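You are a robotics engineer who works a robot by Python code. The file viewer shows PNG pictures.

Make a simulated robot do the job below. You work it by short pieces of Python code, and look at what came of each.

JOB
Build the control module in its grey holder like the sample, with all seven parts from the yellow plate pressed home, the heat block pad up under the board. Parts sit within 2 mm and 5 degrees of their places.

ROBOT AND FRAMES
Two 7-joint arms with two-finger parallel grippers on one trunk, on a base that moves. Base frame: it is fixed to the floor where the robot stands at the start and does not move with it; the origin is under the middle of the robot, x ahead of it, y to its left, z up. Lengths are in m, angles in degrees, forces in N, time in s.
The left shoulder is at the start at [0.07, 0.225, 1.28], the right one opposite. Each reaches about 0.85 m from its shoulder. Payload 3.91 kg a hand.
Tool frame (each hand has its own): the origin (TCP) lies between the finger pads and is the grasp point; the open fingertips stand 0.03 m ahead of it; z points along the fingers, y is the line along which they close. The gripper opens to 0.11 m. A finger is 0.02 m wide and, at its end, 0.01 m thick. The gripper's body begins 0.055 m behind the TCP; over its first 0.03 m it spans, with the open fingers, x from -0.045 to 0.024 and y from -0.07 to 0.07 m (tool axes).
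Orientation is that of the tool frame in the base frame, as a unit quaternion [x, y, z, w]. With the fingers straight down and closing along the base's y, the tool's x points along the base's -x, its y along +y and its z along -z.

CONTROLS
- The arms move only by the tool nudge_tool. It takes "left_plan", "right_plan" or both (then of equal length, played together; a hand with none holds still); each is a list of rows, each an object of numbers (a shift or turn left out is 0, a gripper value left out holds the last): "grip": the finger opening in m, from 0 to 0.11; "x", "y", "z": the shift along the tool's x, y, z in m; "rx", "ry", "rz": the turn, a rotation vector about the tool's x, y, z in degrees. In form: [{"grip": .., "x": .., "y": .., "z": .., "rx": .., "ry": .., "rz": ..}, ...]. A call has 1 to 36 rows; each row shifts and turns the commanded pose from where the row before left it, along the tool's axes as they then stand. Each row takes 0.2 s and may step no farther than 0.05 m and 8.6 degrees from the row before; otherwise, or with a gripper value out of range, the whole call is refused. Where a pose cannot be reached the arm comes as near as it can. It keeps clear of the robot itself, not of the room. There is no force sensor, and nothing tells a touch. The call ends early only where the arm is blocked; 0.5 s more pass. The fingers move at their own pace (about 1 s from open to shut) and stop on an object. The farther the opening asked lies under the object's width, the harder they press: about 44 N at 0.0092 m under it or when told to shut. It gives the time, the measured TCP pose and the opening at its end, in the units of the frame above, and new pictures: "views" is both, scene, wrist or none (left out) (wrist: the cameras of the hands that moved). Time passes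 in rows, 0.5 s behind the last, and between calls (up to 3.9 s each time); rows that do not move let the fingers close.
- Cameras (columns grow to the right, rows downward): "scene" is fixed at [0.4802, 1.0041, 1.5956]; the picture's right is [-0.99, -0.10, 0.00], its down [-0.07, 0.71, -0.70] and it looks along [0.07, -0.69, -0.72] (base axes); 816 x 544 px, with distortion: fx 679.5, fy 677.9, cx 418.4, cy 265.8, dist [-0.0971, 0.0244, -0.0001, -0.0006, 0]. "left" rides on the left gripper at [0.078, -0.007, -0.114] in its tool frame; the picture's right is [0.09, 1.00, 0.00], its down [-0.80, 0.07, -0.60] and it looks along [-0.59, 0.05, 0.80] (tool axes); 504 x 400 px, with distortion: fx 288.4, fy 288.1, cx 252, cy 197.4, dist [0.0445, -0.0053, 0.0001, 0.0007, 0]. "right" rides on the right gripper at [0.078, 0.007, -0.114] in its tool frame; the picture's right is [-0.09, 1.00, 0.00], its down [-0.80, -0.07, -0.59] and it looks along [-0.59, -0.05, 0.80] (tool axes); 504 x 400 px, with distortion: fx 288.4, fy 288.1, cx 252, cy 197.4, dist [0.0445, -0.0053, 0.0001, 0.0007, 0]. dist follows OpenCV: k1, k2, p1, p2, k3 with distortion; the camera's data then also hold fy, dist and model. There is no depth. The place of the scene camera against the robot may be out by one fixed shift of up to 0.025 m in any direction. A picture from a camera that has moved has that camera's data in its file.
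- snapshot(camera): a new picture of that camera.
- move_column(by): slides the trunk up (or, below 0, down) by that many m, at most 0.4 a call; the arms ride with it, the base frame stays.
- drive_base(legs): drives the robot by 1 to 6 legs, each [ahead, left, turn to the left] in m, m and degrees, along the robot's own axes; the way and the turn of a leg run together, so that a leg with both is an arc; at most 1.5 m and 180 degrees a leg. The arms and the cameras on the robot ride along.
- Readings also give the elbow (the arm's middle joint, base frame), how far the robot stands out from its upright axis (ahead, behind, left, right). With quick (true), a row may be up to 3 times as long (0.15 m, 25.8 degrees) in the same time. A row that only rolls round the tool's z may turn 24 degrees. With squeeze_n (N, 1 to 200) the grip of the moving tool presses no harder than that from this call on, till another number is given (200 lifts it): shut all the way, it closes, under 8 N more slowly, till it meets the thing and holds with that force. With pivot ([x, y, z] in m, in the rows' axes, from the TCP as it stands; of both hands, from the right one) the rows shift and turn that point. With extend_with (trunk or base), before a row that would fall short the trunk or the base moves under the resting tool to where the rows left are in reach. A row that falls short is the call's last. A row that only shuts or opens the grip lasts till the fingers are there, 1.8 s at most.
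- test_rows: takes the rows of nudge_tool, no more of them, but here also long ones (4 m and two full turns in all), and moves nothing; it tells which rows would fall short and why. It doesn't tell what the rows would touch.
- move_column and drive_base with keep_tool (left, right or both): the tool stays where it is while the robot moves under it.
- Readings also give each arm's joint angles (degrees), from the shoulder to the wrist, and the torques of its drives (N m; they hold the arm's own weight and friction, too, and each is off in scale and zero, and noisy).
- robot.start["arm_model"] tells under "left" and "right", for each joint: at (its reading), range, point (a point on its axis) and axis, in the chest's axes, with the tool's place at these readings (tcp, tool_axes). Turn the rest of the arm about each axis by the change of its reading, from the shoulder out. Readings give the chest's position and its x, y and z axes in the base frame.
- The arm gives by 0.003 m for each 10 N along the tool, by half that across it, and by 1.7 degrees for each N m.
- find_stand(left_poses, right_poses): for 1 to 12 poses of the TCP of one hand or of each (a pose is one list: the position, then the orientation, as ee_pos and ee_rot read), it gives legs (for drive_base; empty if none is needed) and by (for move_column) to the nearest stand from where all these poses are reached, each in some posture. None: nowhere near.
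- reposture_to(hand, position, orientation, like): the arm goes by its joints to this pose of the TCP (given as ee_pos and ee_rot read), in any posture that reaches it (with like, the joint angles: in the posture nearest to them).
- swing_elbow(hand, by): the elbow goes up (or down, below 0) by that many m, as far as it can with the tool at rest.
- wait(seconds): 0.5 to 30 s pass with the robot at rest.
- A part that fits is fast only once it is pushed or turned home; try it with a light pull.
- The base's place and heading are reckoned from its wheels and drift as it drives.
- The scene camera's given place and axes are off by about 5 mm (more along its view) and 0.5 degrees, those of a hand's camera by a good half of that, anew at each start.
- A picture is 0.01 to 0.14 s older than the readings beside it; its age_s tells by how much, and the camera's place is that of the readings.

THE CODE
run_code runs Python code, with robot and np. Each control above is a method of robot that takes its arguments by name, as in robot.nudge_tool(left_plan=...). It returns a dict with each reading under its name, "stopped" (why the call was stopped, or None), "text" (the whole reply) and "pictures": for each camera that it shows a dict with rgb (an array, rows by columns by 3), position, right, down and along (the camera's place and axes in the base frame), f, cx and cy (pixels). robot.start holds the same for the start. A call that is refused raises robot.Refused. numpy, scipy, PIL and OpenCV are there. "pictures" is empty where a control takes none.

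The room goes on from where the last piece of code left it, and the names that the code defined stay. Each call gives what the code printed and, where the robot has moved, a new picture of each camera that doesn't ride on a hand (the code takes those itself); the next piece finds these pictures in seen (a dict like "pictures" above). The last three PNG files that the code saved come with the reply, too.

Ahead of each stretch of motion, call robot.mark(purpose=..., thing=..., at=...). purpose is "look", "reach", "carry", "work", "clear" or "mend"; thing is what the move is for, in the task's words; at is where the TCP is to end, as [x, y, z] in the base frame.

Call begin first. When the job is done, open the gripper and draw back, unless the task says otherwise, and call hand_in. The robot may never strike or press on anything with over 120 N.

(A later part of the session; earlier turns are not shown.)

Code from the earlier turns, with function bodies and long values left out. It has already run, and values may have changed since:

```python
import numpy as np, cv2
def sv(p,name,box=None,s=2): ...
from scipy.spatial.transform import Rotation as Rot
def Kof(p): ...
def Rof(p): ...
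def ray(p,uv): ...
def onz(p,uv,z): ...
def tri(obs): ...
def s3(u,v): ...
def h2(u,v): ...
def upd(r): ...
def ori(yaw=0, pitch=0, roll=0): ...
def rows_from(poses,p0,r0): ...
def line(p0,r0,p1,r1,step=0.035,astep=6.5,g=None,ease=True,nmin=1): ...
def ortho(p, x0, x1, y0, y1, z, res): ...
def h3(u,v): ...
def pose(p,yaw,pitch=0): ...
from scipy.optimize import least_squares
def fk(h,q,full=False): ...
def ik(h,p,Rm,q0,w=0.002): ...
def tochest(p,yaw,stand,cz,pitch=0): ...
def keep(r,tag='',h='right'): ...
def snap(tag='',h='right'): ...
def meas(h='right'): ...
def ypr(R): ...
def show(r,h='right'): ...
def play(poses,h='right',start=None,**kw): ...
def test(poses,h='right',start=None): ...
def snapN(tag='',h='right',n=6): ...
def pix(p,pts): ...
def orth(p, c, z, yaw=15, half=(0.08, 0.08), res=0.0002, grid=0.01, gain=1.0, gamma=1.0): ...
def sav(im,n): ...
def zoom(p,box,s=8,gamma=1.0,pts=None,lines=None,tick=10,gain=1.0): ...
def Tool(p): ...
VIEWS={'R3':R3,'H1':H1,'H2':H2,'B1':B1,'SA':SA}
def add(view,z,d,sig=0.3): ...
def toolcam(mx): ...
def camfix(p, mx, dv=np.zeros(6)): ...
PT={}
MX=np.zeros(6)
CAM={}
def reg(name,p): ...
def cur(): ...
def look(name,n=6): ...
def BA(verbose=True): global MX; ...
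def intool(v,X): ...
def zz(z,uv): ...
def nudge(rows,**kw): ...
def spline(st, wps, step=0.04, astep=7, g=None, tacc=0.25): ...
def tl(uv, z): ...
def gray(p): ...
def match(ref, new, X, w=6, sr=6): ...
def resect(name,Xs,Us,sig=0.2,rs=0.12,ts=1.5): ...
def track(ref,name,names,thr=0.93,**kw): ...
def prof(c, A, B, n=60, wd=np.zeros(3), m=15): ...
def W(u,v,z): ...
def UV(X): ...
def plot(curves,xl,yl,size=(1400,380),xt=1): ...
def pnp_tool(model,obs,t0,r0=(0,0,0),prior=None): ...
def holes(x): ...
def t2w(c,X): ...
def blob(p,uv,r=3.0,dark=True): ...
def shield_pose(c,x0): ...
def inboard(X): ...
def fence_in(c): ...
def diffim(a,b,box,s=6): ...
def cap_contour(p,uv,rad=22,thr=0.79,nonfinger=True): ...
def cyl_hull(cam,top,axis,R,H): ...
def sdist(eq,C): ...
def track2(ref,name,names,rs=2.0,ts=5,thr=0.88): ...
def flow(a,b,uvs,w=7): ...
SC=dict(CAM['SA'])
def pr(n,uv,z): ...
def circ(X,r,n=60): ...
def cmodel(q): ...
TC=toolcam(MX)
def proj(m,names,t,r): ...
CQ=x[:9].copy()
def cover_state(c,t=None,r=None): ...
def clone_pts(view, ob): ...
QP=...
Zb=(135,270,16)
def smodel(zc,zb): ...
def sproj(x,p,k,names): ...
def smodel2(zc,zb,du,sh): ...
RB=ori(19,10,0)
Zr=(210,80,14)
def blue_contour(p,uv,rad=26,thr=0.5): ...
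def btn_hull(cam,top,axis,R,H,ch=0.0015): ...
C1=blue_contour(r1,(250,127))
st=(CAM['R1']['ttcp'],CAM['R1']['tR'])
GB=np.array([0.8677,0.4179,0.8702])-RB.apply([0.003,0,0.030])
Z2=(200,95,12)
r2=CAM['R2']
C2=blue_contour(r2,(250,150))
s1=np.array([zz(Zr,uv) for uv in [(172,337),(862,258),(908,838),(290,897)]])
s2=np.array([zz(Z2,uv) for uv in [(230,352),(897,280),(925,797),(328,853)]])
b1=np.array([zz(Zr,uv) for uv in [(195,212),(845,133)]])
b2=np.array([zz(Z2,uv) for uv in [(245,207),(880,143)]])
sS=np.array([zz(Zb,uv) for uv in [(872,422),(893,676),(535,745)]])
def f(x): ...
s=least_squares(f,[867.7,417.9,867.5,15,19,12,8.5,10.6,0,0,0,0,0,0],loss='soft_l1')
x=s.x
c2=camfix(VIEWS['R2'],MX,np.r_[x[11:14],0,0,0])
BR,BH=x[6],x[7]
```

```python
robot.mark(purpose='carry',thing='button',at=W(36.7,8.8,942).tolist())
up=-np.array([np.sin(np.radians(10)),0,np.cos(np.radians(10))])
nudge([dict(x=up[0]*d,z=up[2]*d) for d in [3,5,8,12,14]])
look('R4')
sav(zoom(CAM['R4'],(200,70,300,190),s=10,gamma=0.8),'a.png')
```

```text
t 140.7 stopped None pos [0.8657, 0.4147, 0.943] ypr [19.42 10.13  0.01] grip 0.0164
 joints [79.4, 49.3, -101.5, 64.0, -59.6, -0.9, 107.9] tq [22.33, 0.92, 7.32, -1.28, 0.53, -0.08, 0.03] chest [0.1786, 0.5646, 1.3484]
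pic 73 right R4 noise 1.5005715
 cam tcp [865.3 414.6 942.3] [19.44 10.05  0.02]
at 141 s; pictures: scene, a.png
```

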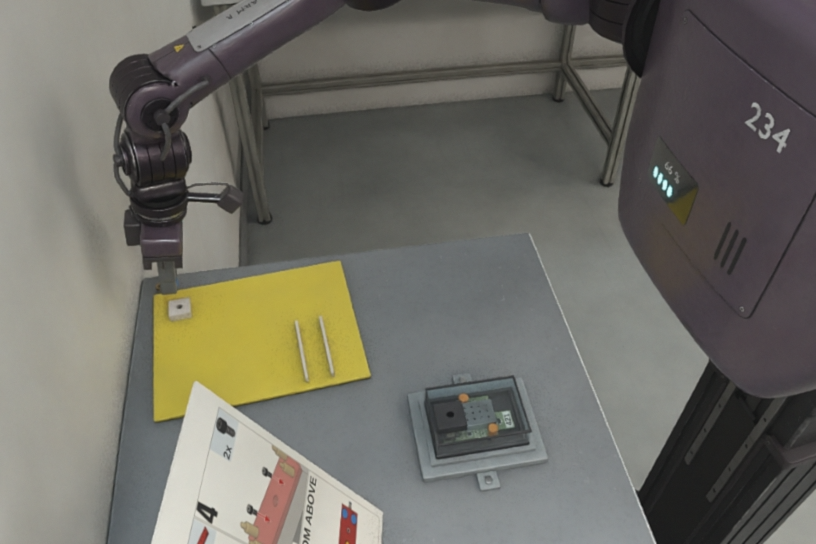

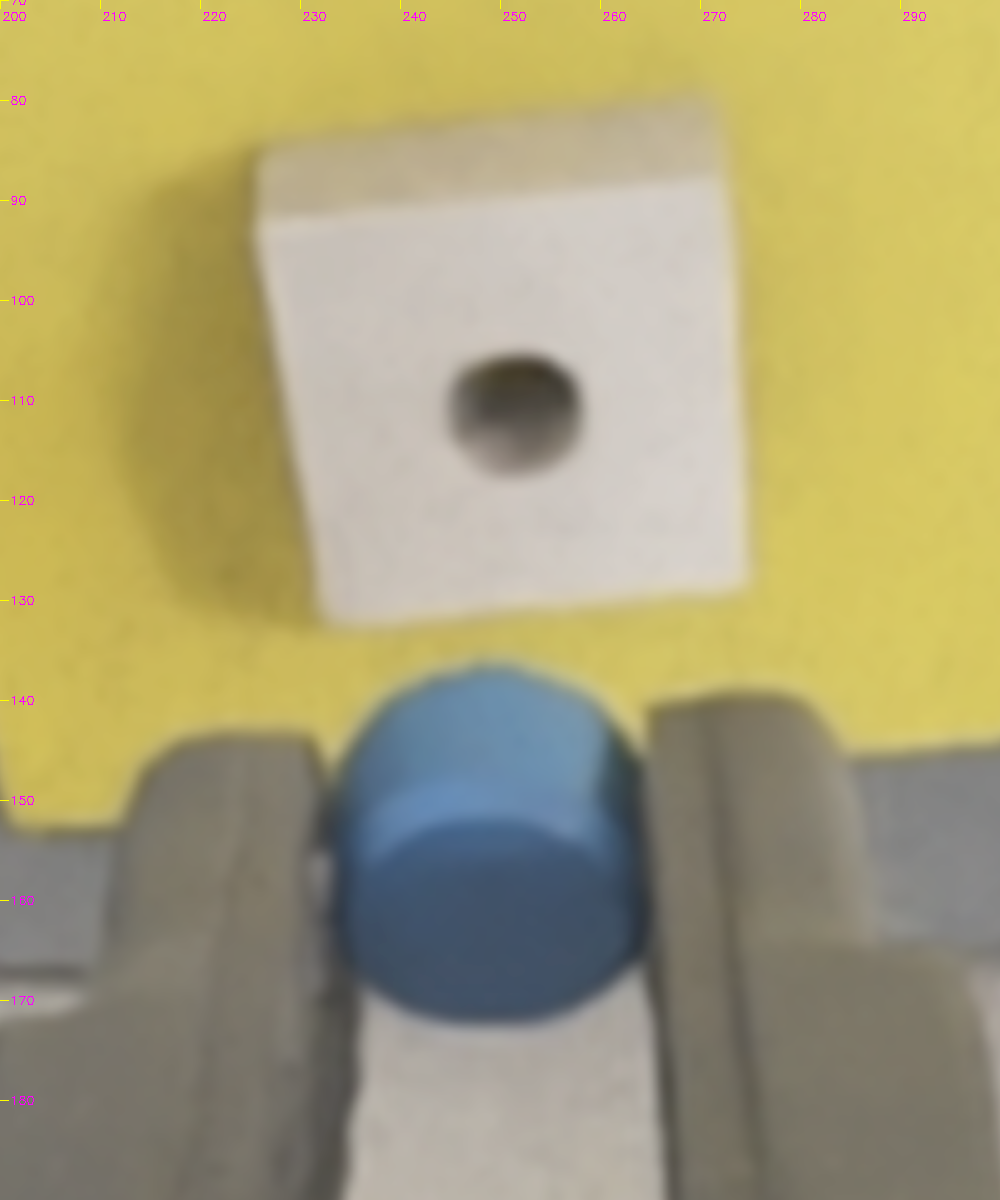

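```python
C4=blue_contour(CAM['R4'],(249,155))
C4=C4[(np.abs(C4[:,0]-249)<12.5)]
ax=np.array([np.sin(np.radians(10.0)),0,np.cos(np.radians(10.0))])
def fitb(C,zb,H=BH,tilt=10.0):
    ax=np.array([np.sin(np.radians(tilt)),0,np.cos(np.radians(tilt))])
    def f(x):
        base=np.array([x[0],x[1],zb])*1e-3
        eq,_=btn_hull(TC,base-ax*H*1e-3,ax,BR*1e-3,H*1e-3);return (C@eq[:,:2].T+eq[:,2]).max(1)
    s=least_squares(f,[4,0],loss='soft_l1',f_scale=0.3);return s
for zb in [31.5,32.5,33.5]:
    s=fitb(C4,zb);print(zb,np.round(s.x,2),np.round(s.fun.mean(),2),np.round(s.fun.std(),2))
Z3=(200,95,11)
for zb in [31.5,32.5,33.5]:
    # stand's near top corners in the grip picture, on the plane through the button's base
    pl=[]
    for uv in [(203,380),(827,318)]:
        o,d=ray(TC,zz(Z3,uv));o=o*1e3;t=((np.array([3.5,0,zb])-o)@ax)/(d@ax);pl.append(o+t*d)
    e=pl[1]-pl[0];n_=np.cross(e/np.linalg.norm(e),ax);n_*= -np.sign(n_[0])
    print(zb,'width %.2f'%np.linalg.norm(e),'centre',np.round((pl[0]+pl[1])/2+n_*14.89,2))
# socket from the release picture
c=track('Q10','Q11',[PT[n] for n in ['Opp','Opm']]+QP,thr=0.8,sr=8)
sav(zoom(c,(175,35,275,135),s=10,gamma=0.7,pts=[pix(c,W(36.7+a,8.85+b,908.5)) for a,b in [(0,0),(16.67,16.67),(16.67,-16.67),(-16.67,16.67),(-16.67,-16.67)]]),'a.png')
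```

```text
31.5 [ 3.89 -0.29] -0.56 0.37
32.5 [ 3.38 -0.19] -0.45 0.32
33.5 [ 2.85 -0.18] -0.34 0.31
31.5 width 29.54 centre [ 4.19  0.58 31.38]
32.5 width 29.76 centre [ 3.74  0.51 32.46]
33.5 width 29.99 centre [ 3.29  0.45 33.54]
 unmatched [(array([0.4475, 0.5529, 0.8874]), 0.67), (array([0.5146, 0.5325, 0.8665]), 0)]
 Q11 tcp [441.12 560.81 955.42] [195.21  -0.52   0.11] n 17 rms 0.30
at 141 s; pictures: a.png
```

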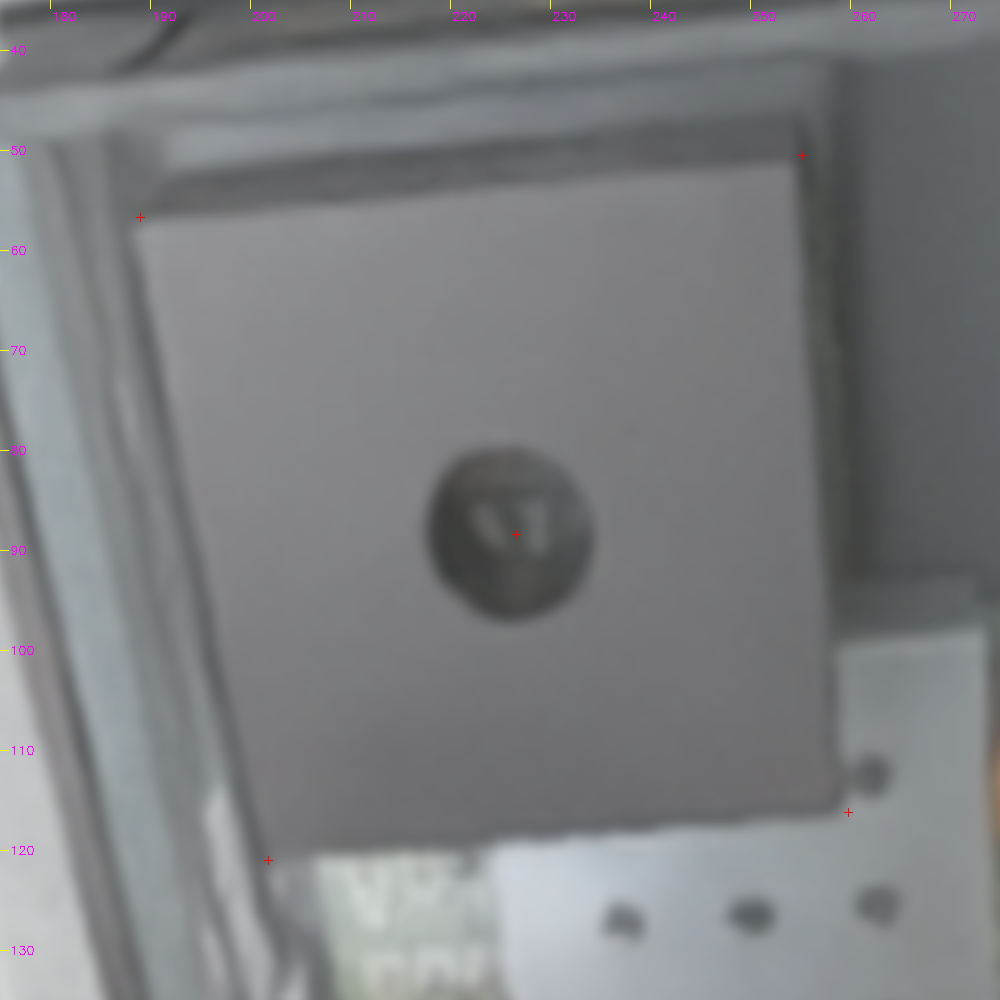

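```python
BT_=np.array([3.5,-0.15,32.5])
RP=ori(105.1,10,0)
HOLE=W(36.7,9.0,908.5)
HP=HOLE+[0,0,0.024]-RP.apply(BT_*1e-3)
st=cur()
P=spline(st,[(st[0]+[-0.04,0.015,0.05],ori(24,10),24),(HP+[0.04,-0.015,0.035],ori(100,10),100),(HP,RP,105.1)],astep=7.5)
print(len(P),test(P+line(HP,RP,HP-[0,0,0.035],RP),start=st))
print(np.round([np.r_[p[0]*1e3,ypr(p[1])] for p in P]))
robot.mark(purpose='carry',thing='button',at=(HP-[0,0,0.024]).tolist())
play(P,start=st)
look('R5')
sv(CAM['R5'],'a.png',s=3)
```

```text
every row is in reach
17 True
[[856. 418. 952.  21.  10.   0.]
 [841. 424. 963.  23.  10.   0.]
 [820. 433. 973.  27.  10.   0.]
 [796. 443. 981.  32.  10.   0.]
 [769. 454. 987.  38.  10.   0.]
 [742. 465. 991.  45.  10.   0.]
 [714. 477. 994.  51.  10.   0.]
 [685. 489. 996.  58.  10.   0.]
 [657. 501. 997.  65.  10.   0.]
 [628. 513. 997.  72.  10.  -0.]
 [600. 525. 996.  79.  10.  -0.]
 [573. 536. 994.  85.  10.   0.]
 [547. 547. 991.  91.  10.   0.]
 [523. 557. 987.  96.  10.  -0.]
 [501. 566. 980. 100.  10.  -0.]
 [484. 572. 973. 103.  10.   0.]
 [473. 577. 965. 105.  10.   0.]]
t 144.6 stopped None pos [0.4729, 0.579, 0.965] ypr [104.76   9.98   0.02] grip 0.0164
 joints [78.4, 43.7, -108.8, 130.6, -63.4, -23.8, 87.2] tq [14.14, 0.6, 6.19, 4.78, 0.54, -0.1, 0.03] chest [0.1778, 0.5655, 1.3508]
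pic 74 right R5 noise 1.5820696
 cam tcp [472.8 580.3 964.8] [104.77  10.09  -0.05]
at 145 s; pictures: scene, a.png
```

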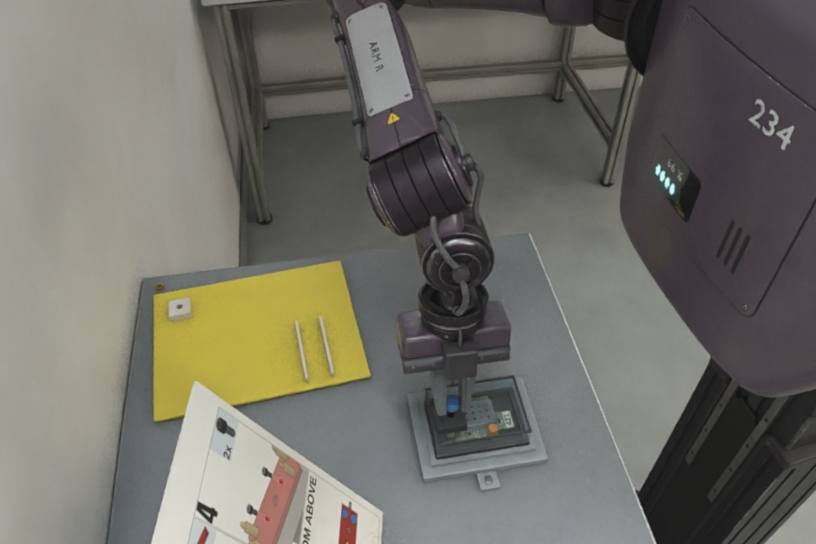

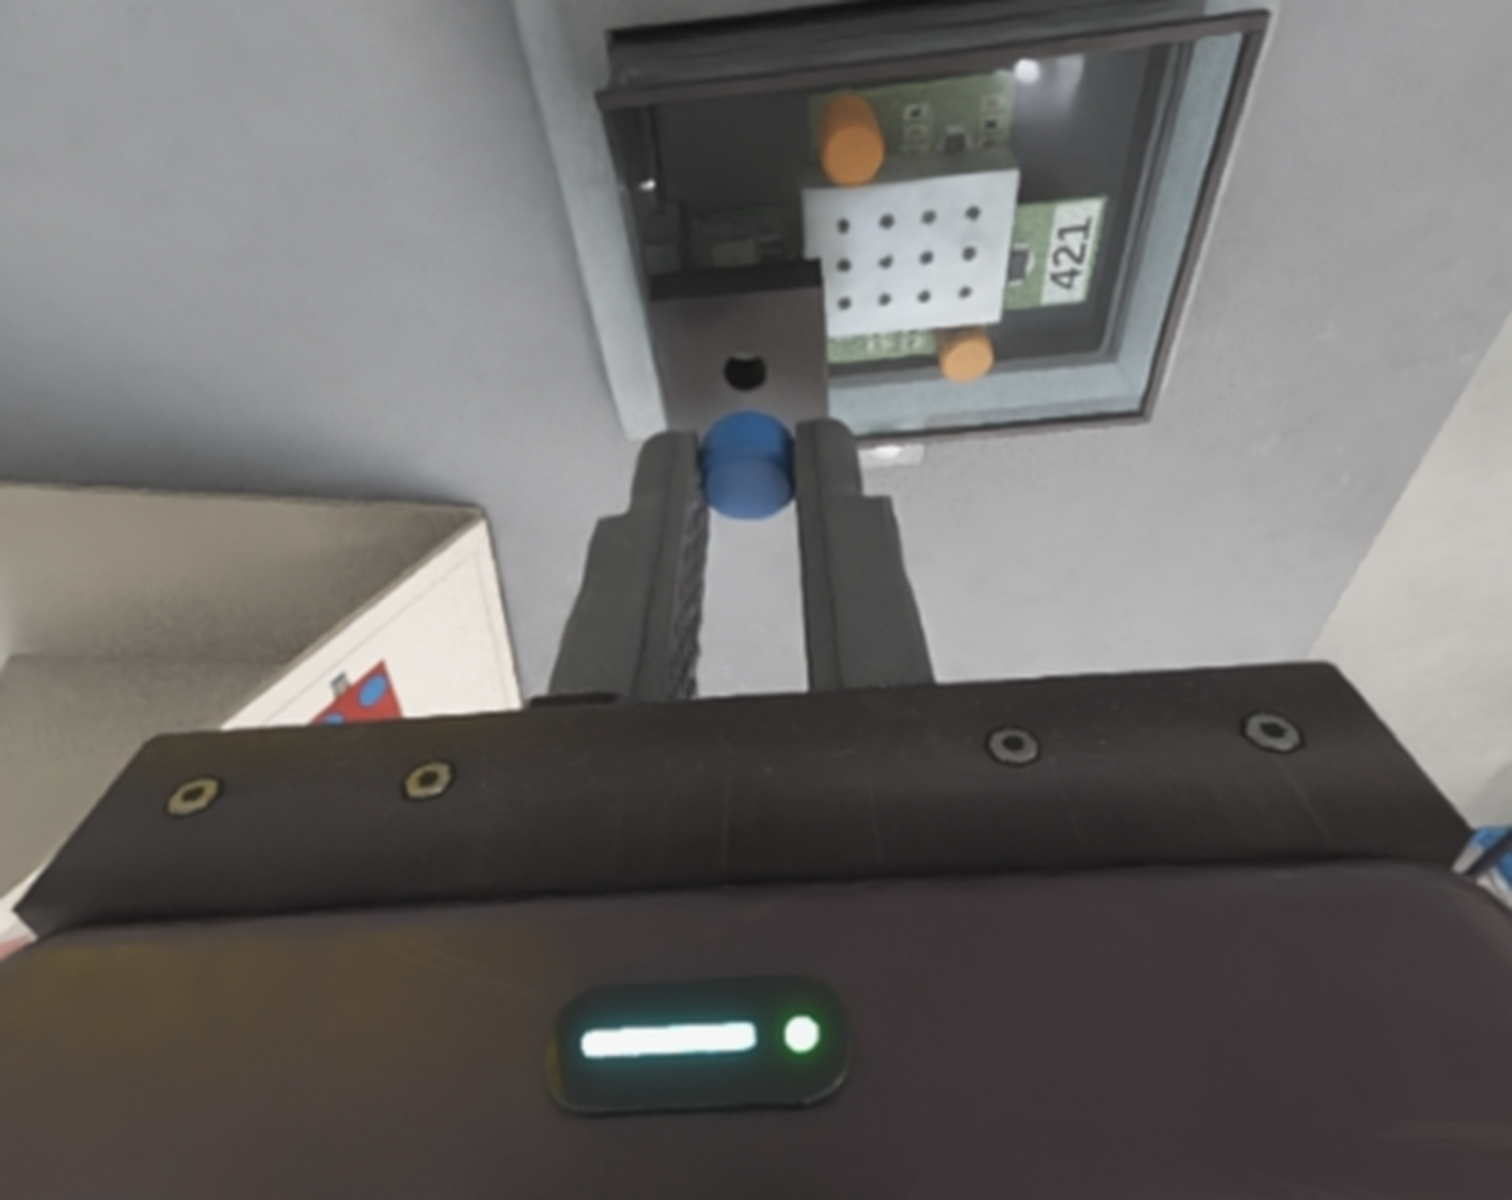

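```python
c=CAM['R5']
sav(zoom(c,(205,75,300,180),s=11,gamma=0.55),'a.png')
sav(zoom(c,(190,0,430,150),s=6.5,gamma=0.55),'b.png')
S=snapN(h='scene',n=12);SC['rgb']=S['rgb']
sav(zoom(SC,(410,370,545,470),s=11,gamma=0.6),'c.png')
```

```text
at 145 s; pictures: a.png, b.png, c.png
```

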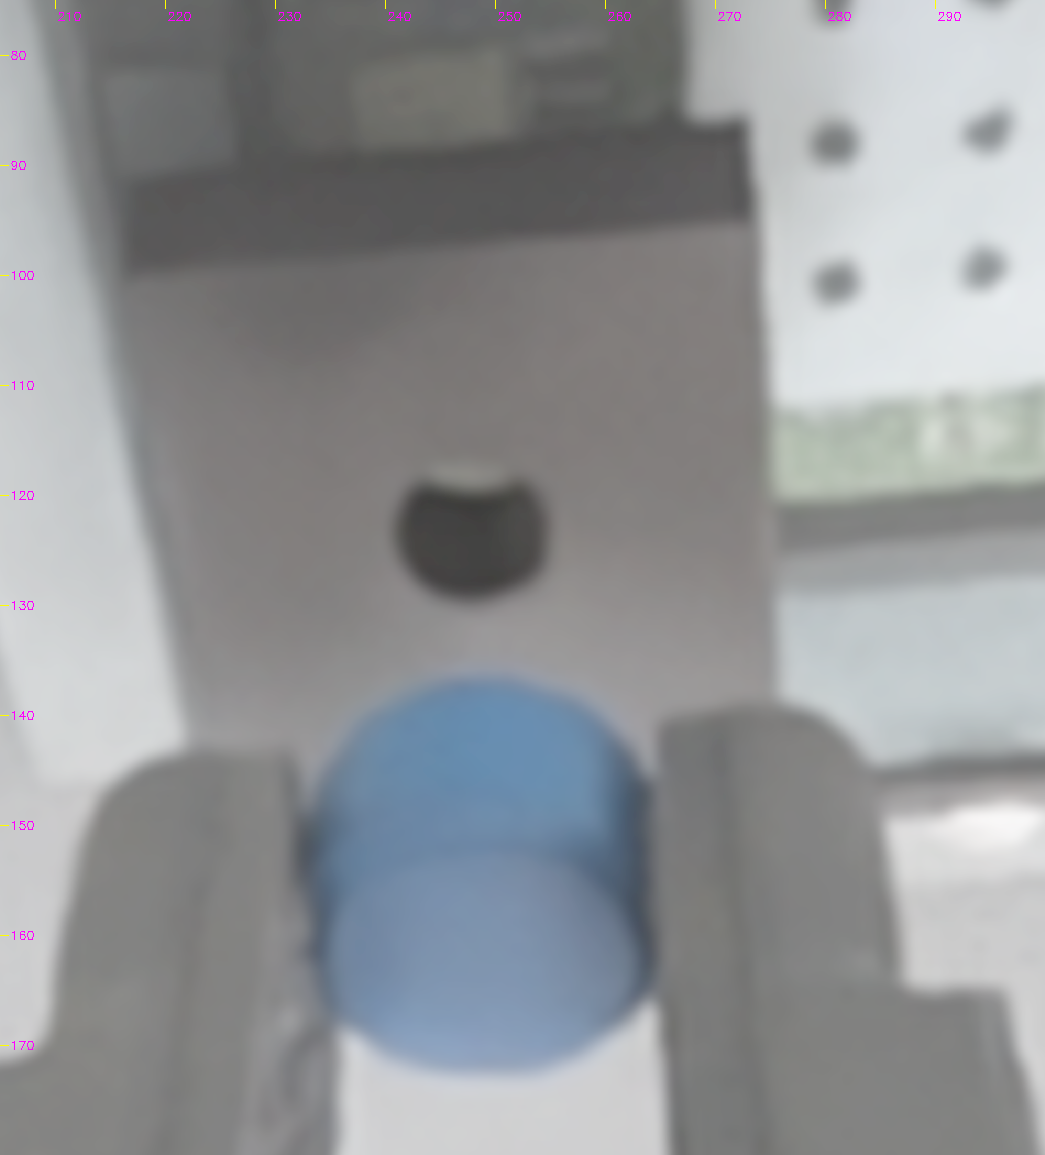

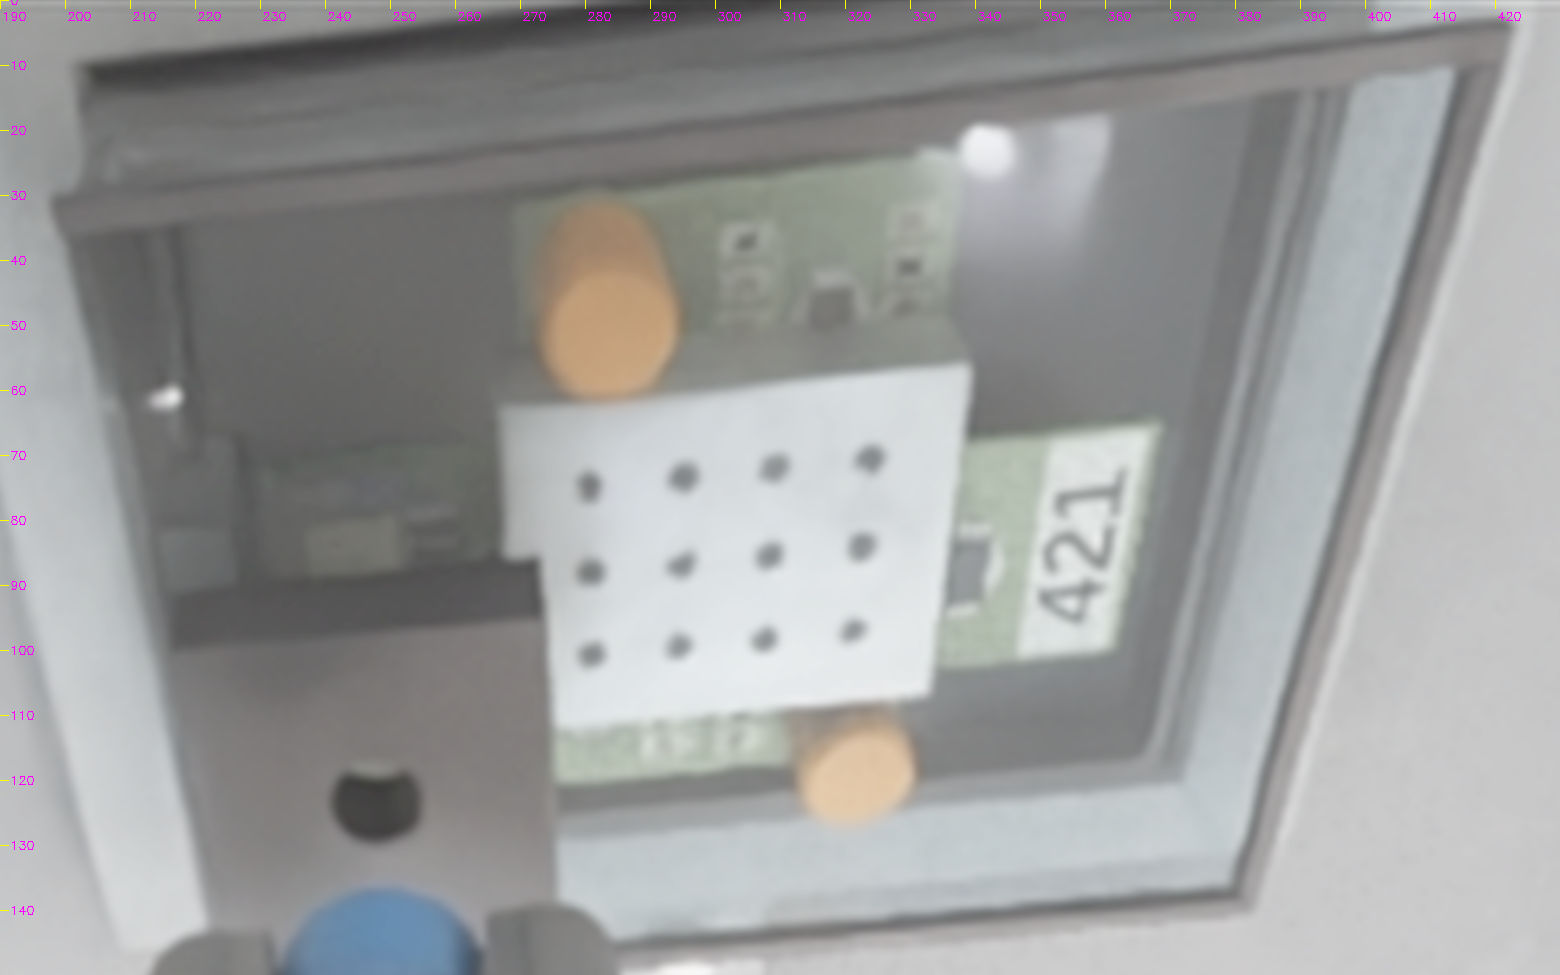

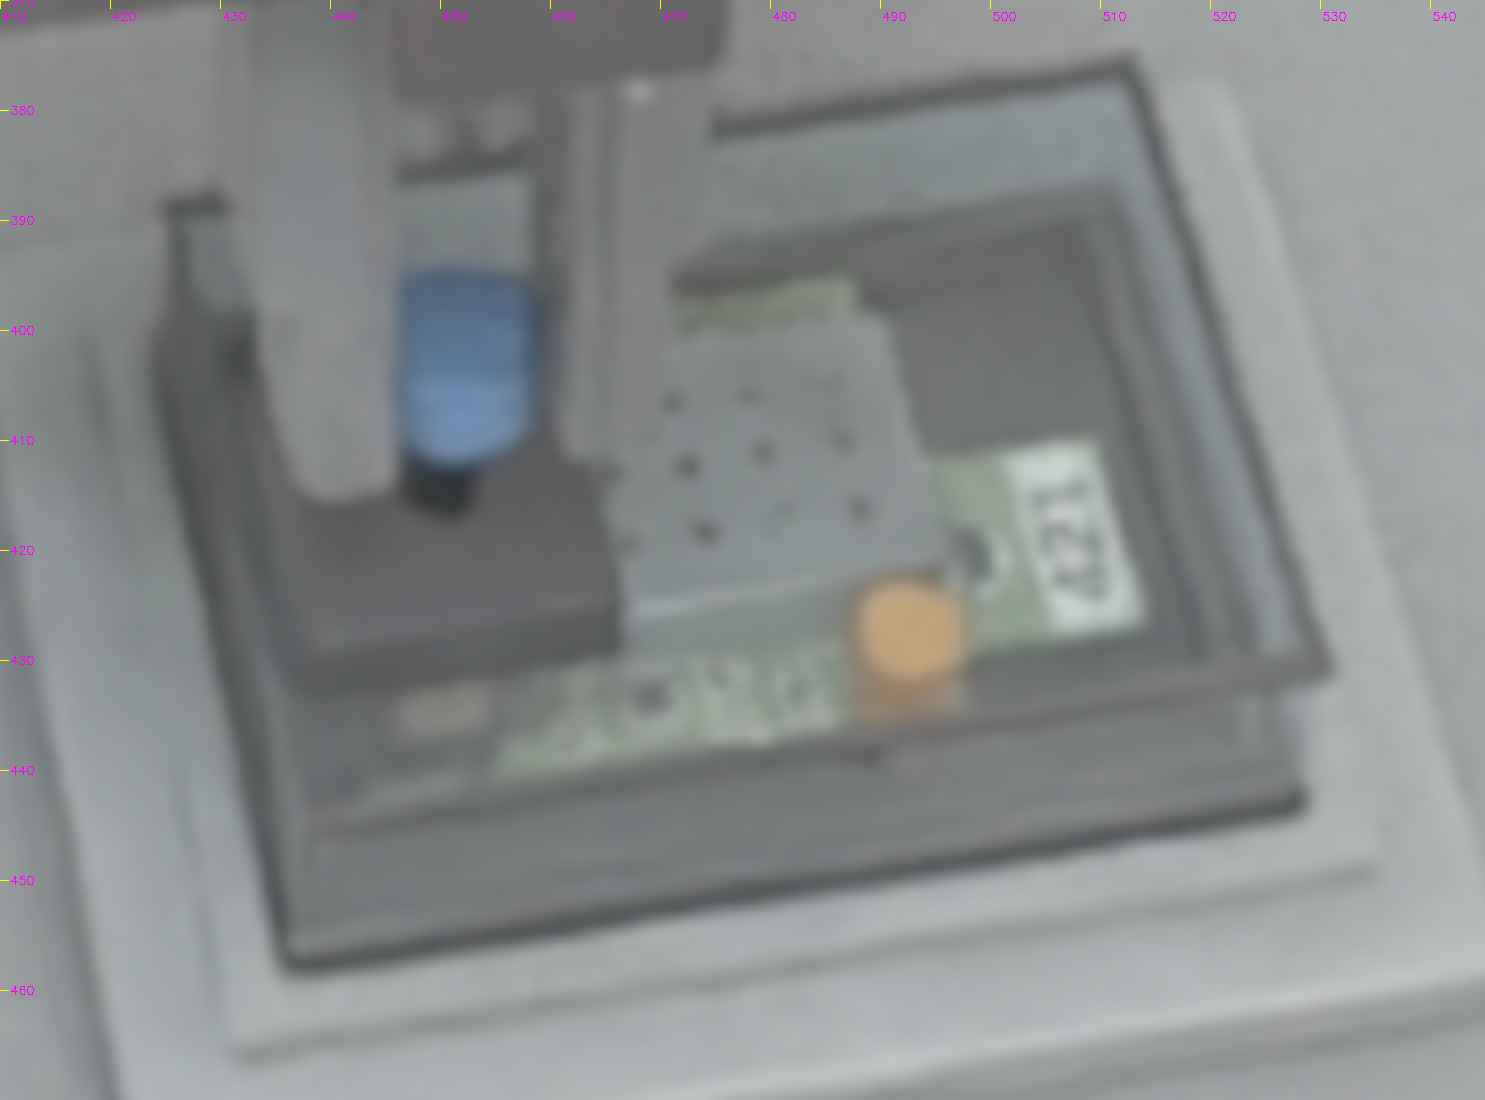

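```python
Za=(205,75,11);Zc=(190,0,6.5)
ob={n:blob(c,zz(Zc,uv),r=3.2) for n,uv in dict(n15=(589,486),n14=(870,459),n13=(591,655),n12=(853,631),n16=(768,555),n17=(681,565)).items()}
ob.update({'n2':zz(Zc,(1163,421)),'n1':zz(Zc,(1115,650)),'Opm':zz(Zc,(73,62))})
c=resect('R5',[PT[n] for n in ob],list(ob.values()),sig=0.3)
print({n:np.round(np.array(pix(c,PT[n]))-ob[n],1).tolist() for n in ob})
Zq11=(175,35,10)
q11=CAM['Q11'];q10=CAM['Q10']
SK={'hole':[(c,zz(Za,(472,528))),(q11,zz(Zq11,(510,534))),(q10,zz((120,0,5),(492,611)))],
    'sfR':[(c,zz(Za,(754,218))),(q11,zz(Zq11,(845,813))),(q10,zz((120,0,5),(714,783)))],
    'snR':[(c,zz(Za,(122,277))),(q11,zz(Zq11,(797,160))),(q10,zz((120,0,5),(685,371)))],
    'tnR':[(c,zz(Zc,(50,195))),(q11,(950/3-.33,91/3-.33)),(q10,zz((120,0,5),(1107,224)))],
    'tfR':[(c,zz(Zc,(1517,18))),(q11,(930/3-.33,609/3-.33))],'tfL':[(c,zz(Zc,(1254,912))),(q11,(611/3-.33,631/3-.33))]}
for n,o in SK.items():
    X,e=tri(o);PT['k'+n]=X;print(n,np.round(UV(X),2),np.round(np.array(e)*1e3,2))
Hh=onz(c,zz(Za,(472,528)),PT['khole'][2])
print('hole in tool',intool(c,Hh)*1e3)
print('button base',np.round(UV(t2w(c,BT_)),2),'hole',np.round(UV(Hh),2))
C5=blue_contour(c,(249,155));C5=C5[np.abs(C5[:,0]-249)<12.5];print(fitb(C5,32.5).x)
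```

```text
R5 tcp [472.13 578.64 963.46] [104.76  10.11  -0.08] n 9 rms 1.04
{'n15': [0.3, -0.4], 'n14': [0.5, -0.3], 'n13': [-0.1, -0.2], 'n12': [0.3, 0.1], 'n16': [0.5, -0.2], 'n17': [-0.1, -0.4], 'n2': [-0.4, 2.2], 'n1': [-0.3, 2.5], 'Opm': [-1.2, 2.3]}
hole [ 36.38   9.29 906.62] [0.21 0.18 0.03]
sfR [ 20.    -7.74 907.84] [0.4  0.27 0.15]
snR [ 53.07  -7.57 906.83] [0.02 0.16 0.16]
tnR [ 57.62 -40.1  894.6 ] [0.25 0.03 0.24]
tfR [-53.47 -40.34 896.42] [0.27 0.27]
tfL [-54.71  40.43 894.8 ] [0.37 0.37]
hole in tool [ 9.8182 -0.3224 55.9899]
button base [ 36.34  11.25 930.85] hole [ 36.54   9.15 906.62]
[3.871  0.0396]
at 145 s; pictures: none, as the robot has not moved
```

```python
def cover_pnp(obs,view,sig=0.35,hfree=0.6):
    cR=CAM[view]['tR']
    Rc0=cR.inv()*ori(195.1)   # cover frame in tool frame
    t0=intool(CAM[view],W(1.3,0,868))*1e3
    def pose(x): return Rc0*Rot.from_rotvec(x[3:6],degrees=True),t0+x[:3]
    def mdl(x):
        qq=CQ.copy();qq[3]+=x[6];return cmodel(qq)
    def f(x):
        R,t=pose(x);m=mdl(x);X=R.apply(np.array([m[n] for n in obs]))+t
        return np.r_[((np.array(pix(TC,X*1e-3)).T-np.array(list(obs.values())))/sig).ravel(),x[3:6]/[0.2,0.2,0.5],x[6]/hfree]
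    s=least_squares(f,np.zeros(7),loss='soft_l1');R,t=pose(s.x);m=mdl(s.x)
    h=R.apply(m['hole'])+t
    print(np.round(s.x,2),'res',np.round(s.fun[:-4]*sig,1))
    return h,R.apply([0,0,1.])
def offs(h,axd,b=BT_):
    d=h-b;al=d@axd;lat=d-al*axd;print('hole in tool',np.round(h,2),'along %.2f'%al,'lateral',np.round(lat,2));return al,lat
obs={'hole':zz(Za,(472,528)),'sfR':zz(Za,(754,218)),'snR':zz(Za,(122,277)),'tnR':zz(Zc,(50,195)),'tfR':zz(Zc,(1517,18)),'tfL':zz(Zc,(1254,912))}
h,axd=cover_pnp(obs,'R5');offs(h,axd)
axw=c['tR'].inv().apply([0,0,-1.])
for dz in [56.8,57.6,58.4]:
    o,d=ray(TC,obs['hole']);o=o*1e3;t=(dz-o@axw)/(d@axw);offs(o+t*d,axw)
```

```text
[-0.55  0.09  2.1   0.13 -0.04 -0.01 -0.13] res [-0.2  0.   0.2 -0.1 -0.2  0.   0.1  0.1  0.2  0.1 -0.1 -0.5]
hole in tool [ 9.35 -0.46 57.3 ] along 25.43 lateral [ 1.44 -0.36 -0.25]
hole in tool [ 9.89 -0.24 55.93] along 24.19 lateral [ 2.15 -0.12 -0.38]
hole in tool [ 9.54 -0.28 56.81] along 24.99 lateral [ 1.65 -0.17 -0.29]
hole in tool [ 9.19 -0.33 57.68] along 25.79 lateral [ 1.16 -0.21 -0.21]
at 145 s; pictures: none, as the robot has not moved
```

```python
def mv(d,lat=(0,0,0)):
    v=axw*d+np.array(lat);return dict(x=v[0],y=v[1],z=v[2])
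nudge([mv(4,(1.0,-0.15,-0.18)),mv(6,(0.55,-0.1,-0.1)),mv(4)])
look('R6')
c=CAM['R6']
sav(zoom(c,(205,85,300,180),s=11,gamma=0.55),'a.png')
sav(zoom(c,(190,0,450,170),s=6,gamma=0.55),'b.png')
```

```text
t 145.6 stopped None pos [0.4746, 0.5776, 0.951] ypr [104.76   9.98   0.02] grip 0.0164
 joints [76.5, 44.0, -109.9, 128.9, -61.3, -25.3, 84.5] tq [14.02, 0.15, 6.3, 5.02, 0.29, -0.16, 0.09] chest [0.1769, 0.5652, 1.352]
pic 75 right R6 noise 3.7148833
 cam tcp [474.  577.4 951.1] [104.6   10.11   0.11]
at 146 s; pictures: scene, a.png, b.png
```

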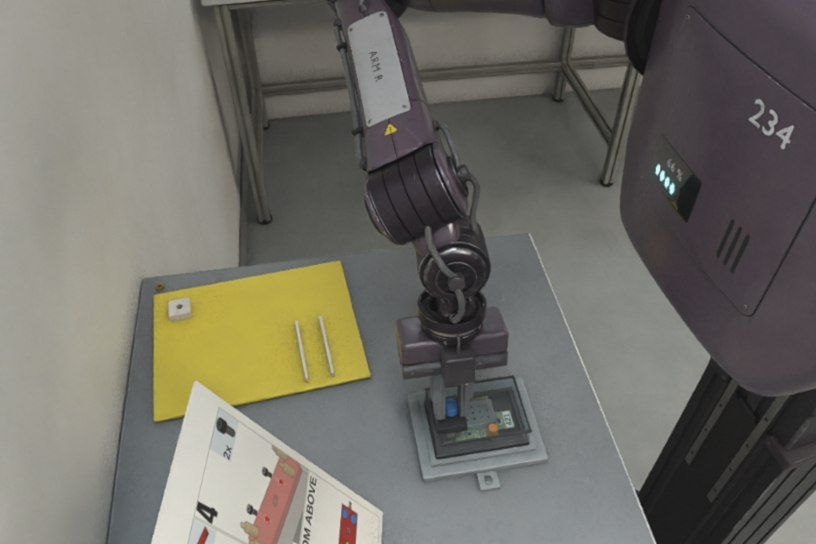

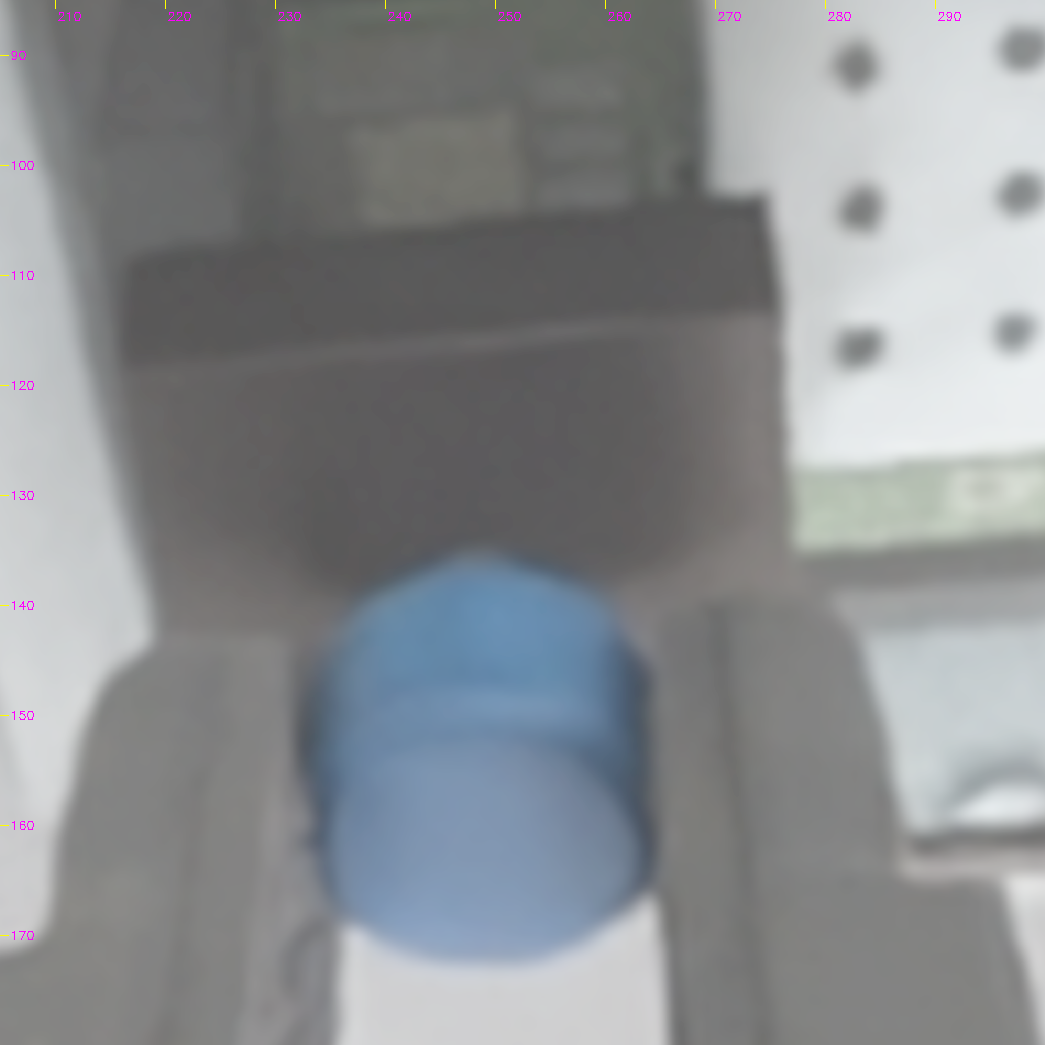

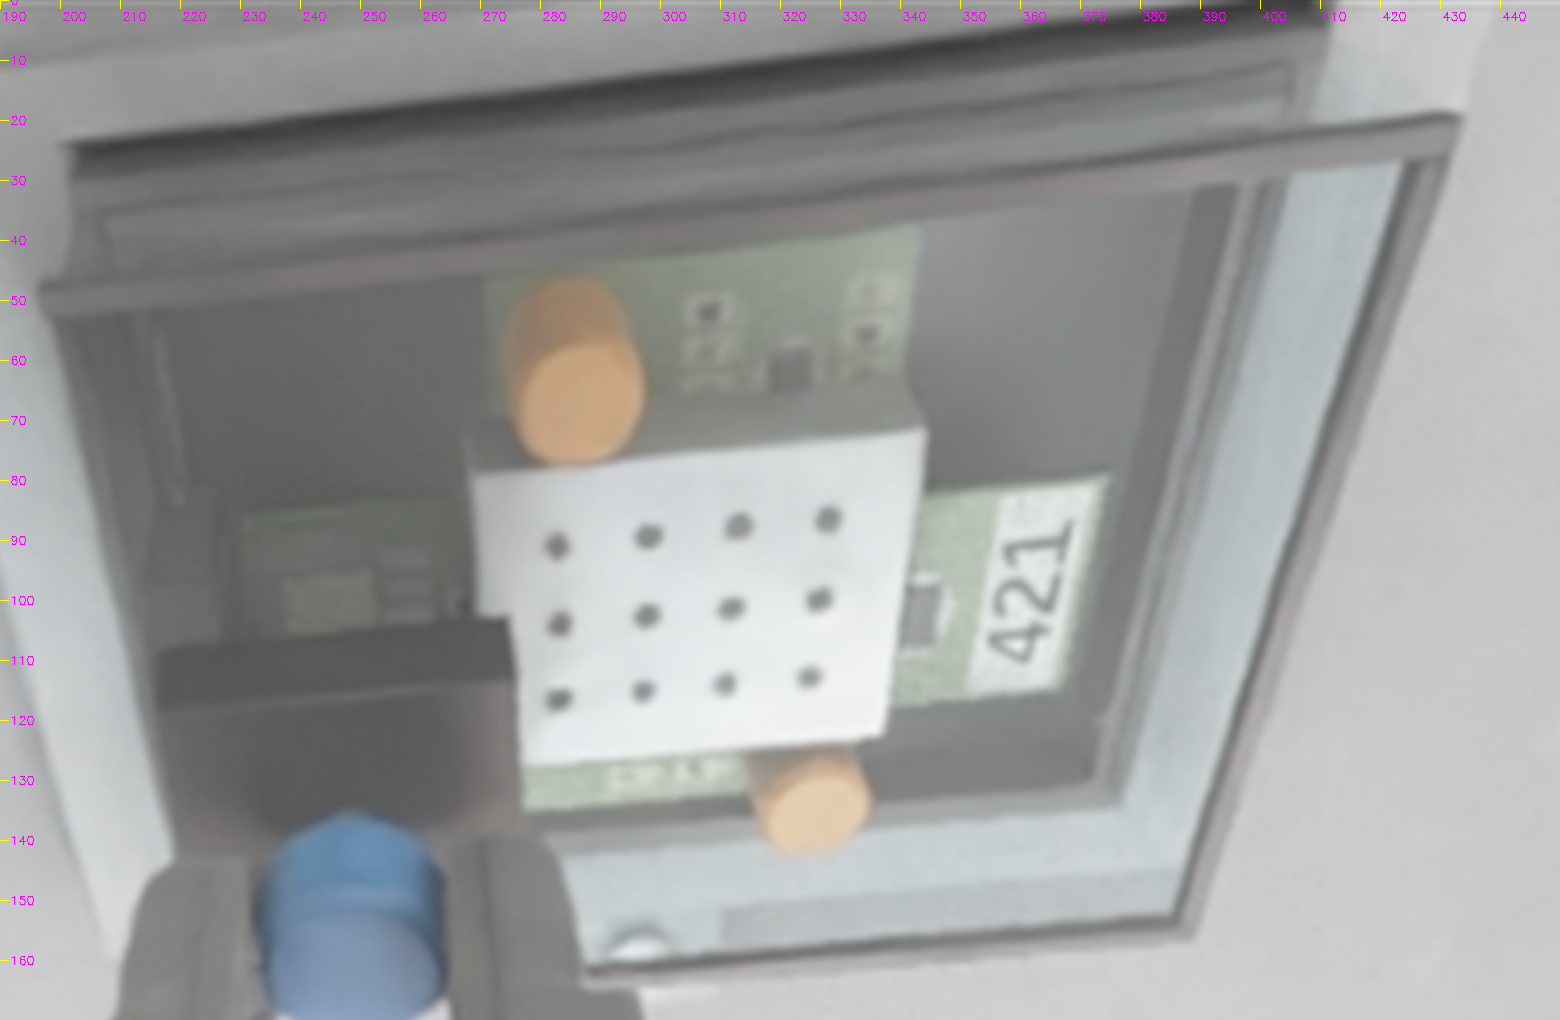

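```python
Za6=(205,85,11);Zc6=(190,0,6)
obs6={'sfR':zz(Za6,(782,313)),'snR':zz(Za6,(117,372)),'tnR':zz(Zc6,(35,283)),'tfR':zz(Zc6,(1466,114)),'tfL':zz(Zc6,(1195,940))}
h,axd=cover_pnp(obs6,'R6');offs(h,axd)
# relative tracking: points fixed to the R5 view, with R5 shifted so that the hole is at the fused depth
c5=CAM['R5']
o,d=ray(TC,obs['hole']);o=o*1e3;t=(57.8-o@axw)/(d@axw);h5=o+t*d;Hw=t2w(c5,h5);dzs=Hw[2]-0.9073
RPt=[onz(c5,blob(c5,zz(Zc,uv),r=3.2),0.888+dzs) for uv in [(589,486),(870,459),(591,655),(853,631),(768,555),(681,565),(683,477),(775,467),(862,546),(764,639),(678,646),(590,572)]]
RPt+=[onz(c5,zz(Zc,uv),z+dzs) for uv,z in [((1085,545),0.8765),((50,195),0.8947),((1254,912),0.8947),((73,62),0.8665),((540,560),0.8947),((970,363),0.888),((745,241),0.877),((908,266),0.877)]]
c=track('R5','R6',RPt,thr=0.85)
offs(intool(c,Hw)*1e3,c['tR'].inv().apply([0,0,-1.]))
```

```text
[-2.37 -1.01 -0.27  0.15 -0.02  0.09 -0.13] res [-0.1 -0.1 -0.3  0.1  0.2  0.1  0.2  0.1 -0.1 -0.4]
hole in tool [ 3.78 -0.27 43.07] along 10.46 lateral [-1.53 -0.1   0.27]
 R6 tcp [473.21 576.12 949.21] [104.68  10.03   0.05] n 20 rms 0.16
hole in tool [ 4.21 -0.01 43.48] along 10.93 lateral [-1.19  0.15  0.21]
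at 146 s; pictures: none, as the robot has not moved
```

```python
nudge([mv(1.2,(-1.2,0.0,0.21))])
look('R7')
c=track('R5','R7',RPt,thr=0.85)
offs(intool(c,Hw)*1e3,c['tR'].inv().apply([0,0,-1.]))
sav(zoom(c,(205,85,300,180),s=11,gamma=0.55,pts=[pix(c,Hw),pix(TC,BT_*1e-3),pix(TC,(BT_+ax*7.5)*1e-3)]),'a.png')
```

```text
t 146.0 stopped None pos [0.4739, 0.5784, 0.9495] ypr [104.76   9.98   0.02] grip 0.0164
 joints [76.3, 43.6, -109.9, 128.6, -61.2, -25.5, 84.5] tq [14.3, 0.54, 6.1, 4.99, 0.54, -0.09, 0.04] chest [0.1769, 0.5654, 1.352]
pic 76 right R7 noise 2.187046
 cam tcp [472.3 578.7 949.5] [104.74  10.01  -0.04]
 R7 tcp [472.41 577.34 948.23] [104.67  10.02  -0.03] n 20 rms 0.13
hole in tool [ 5.4  -0.41 42.28] along 9.96 lateral [ 0.17 -0.27 -0.03]
at 146 s; pictures: scene, a.png
```

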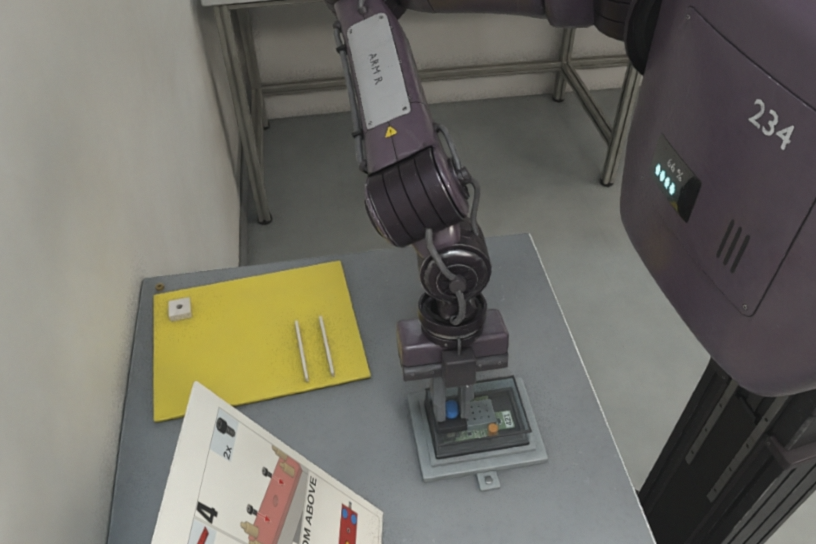

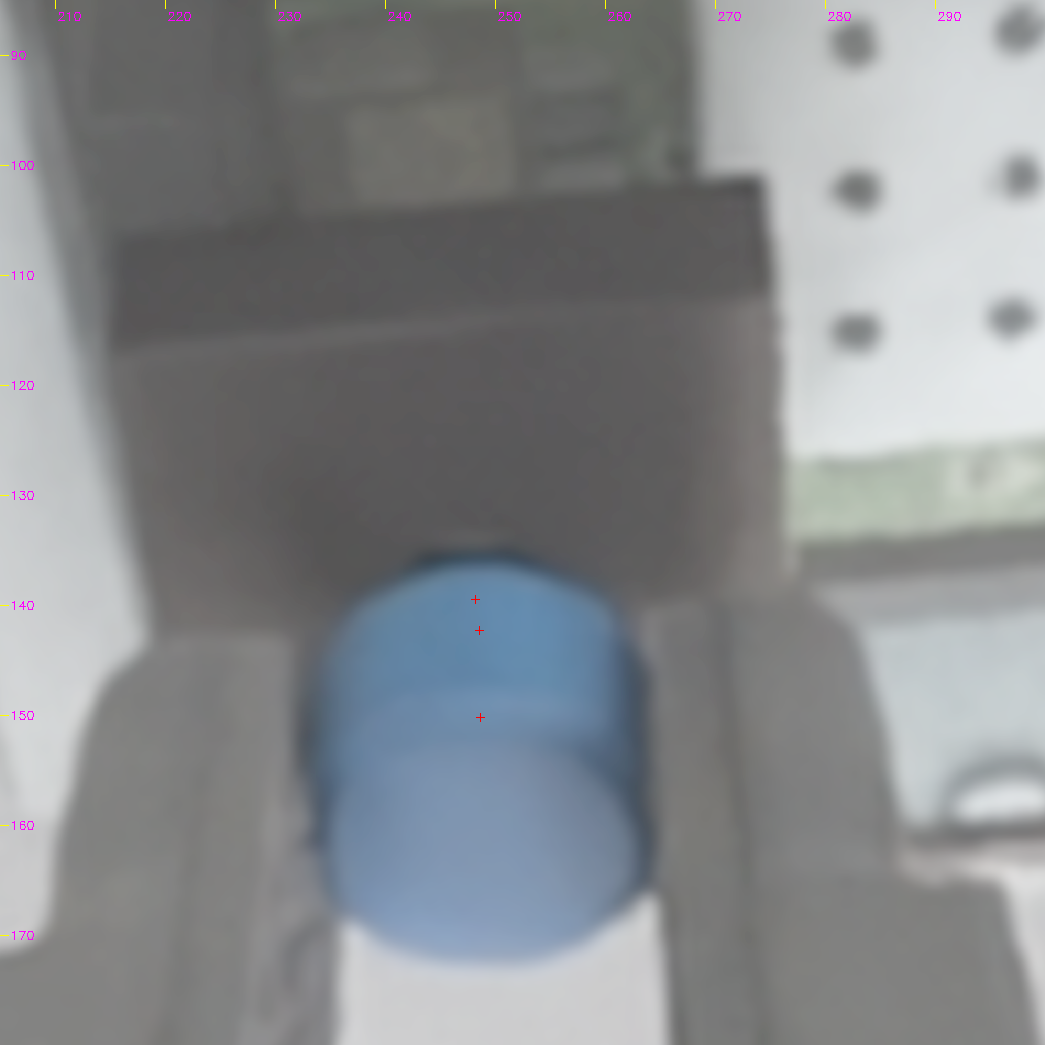

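```python
nudge([mv(2,(0,-0.2,0)),mv(2),mv(2)])
look('R8')
c=track('R5','R8',RPt,thr=0.85)
offs(intool(c,Hw)*1e3,c['tR'].inv().apply([0,0,-1.]))
sav(zoom(c,(205,85,300,180),s=11,gamma=0.55,pts=[pix(c,Hw),pix(TC,BT_*1e-3),pix(TC,(BT_+ax*7.5)*1e-3)]),'a.png')
```

```text
t 146.9 stopped None pos [0.4746, 0.5793, 0.9442] ypr [104.76   9.98   0.02] grip 0.0164
 joints [75.7, 43.5, -110.3, 127.8, -60.5, -25.9, 83.5] tq [14.14, 0.04, 6.37, 4.93, 0.75, -0.13, 0.03] chest [0.177, 0.5651, 1.3519]
pic 77 right R8 noise 1.420289
 cam tcp [473.6 578.  942.6] [104.62   9.98   0.04]
 unmatched [(array([0.4456, 0.5365, 0.8754]), 0.83)]
 R8 tcp [473.1  577.66 942.68] [104.61   9.91   0.05] n 19 rms 0.17
hole in tool [ 4.49  0.29 36.8 ] along 4.41 lateral [ 0.24  0.44 -0.04]
at 147 s; pictures: scene, a.png
```

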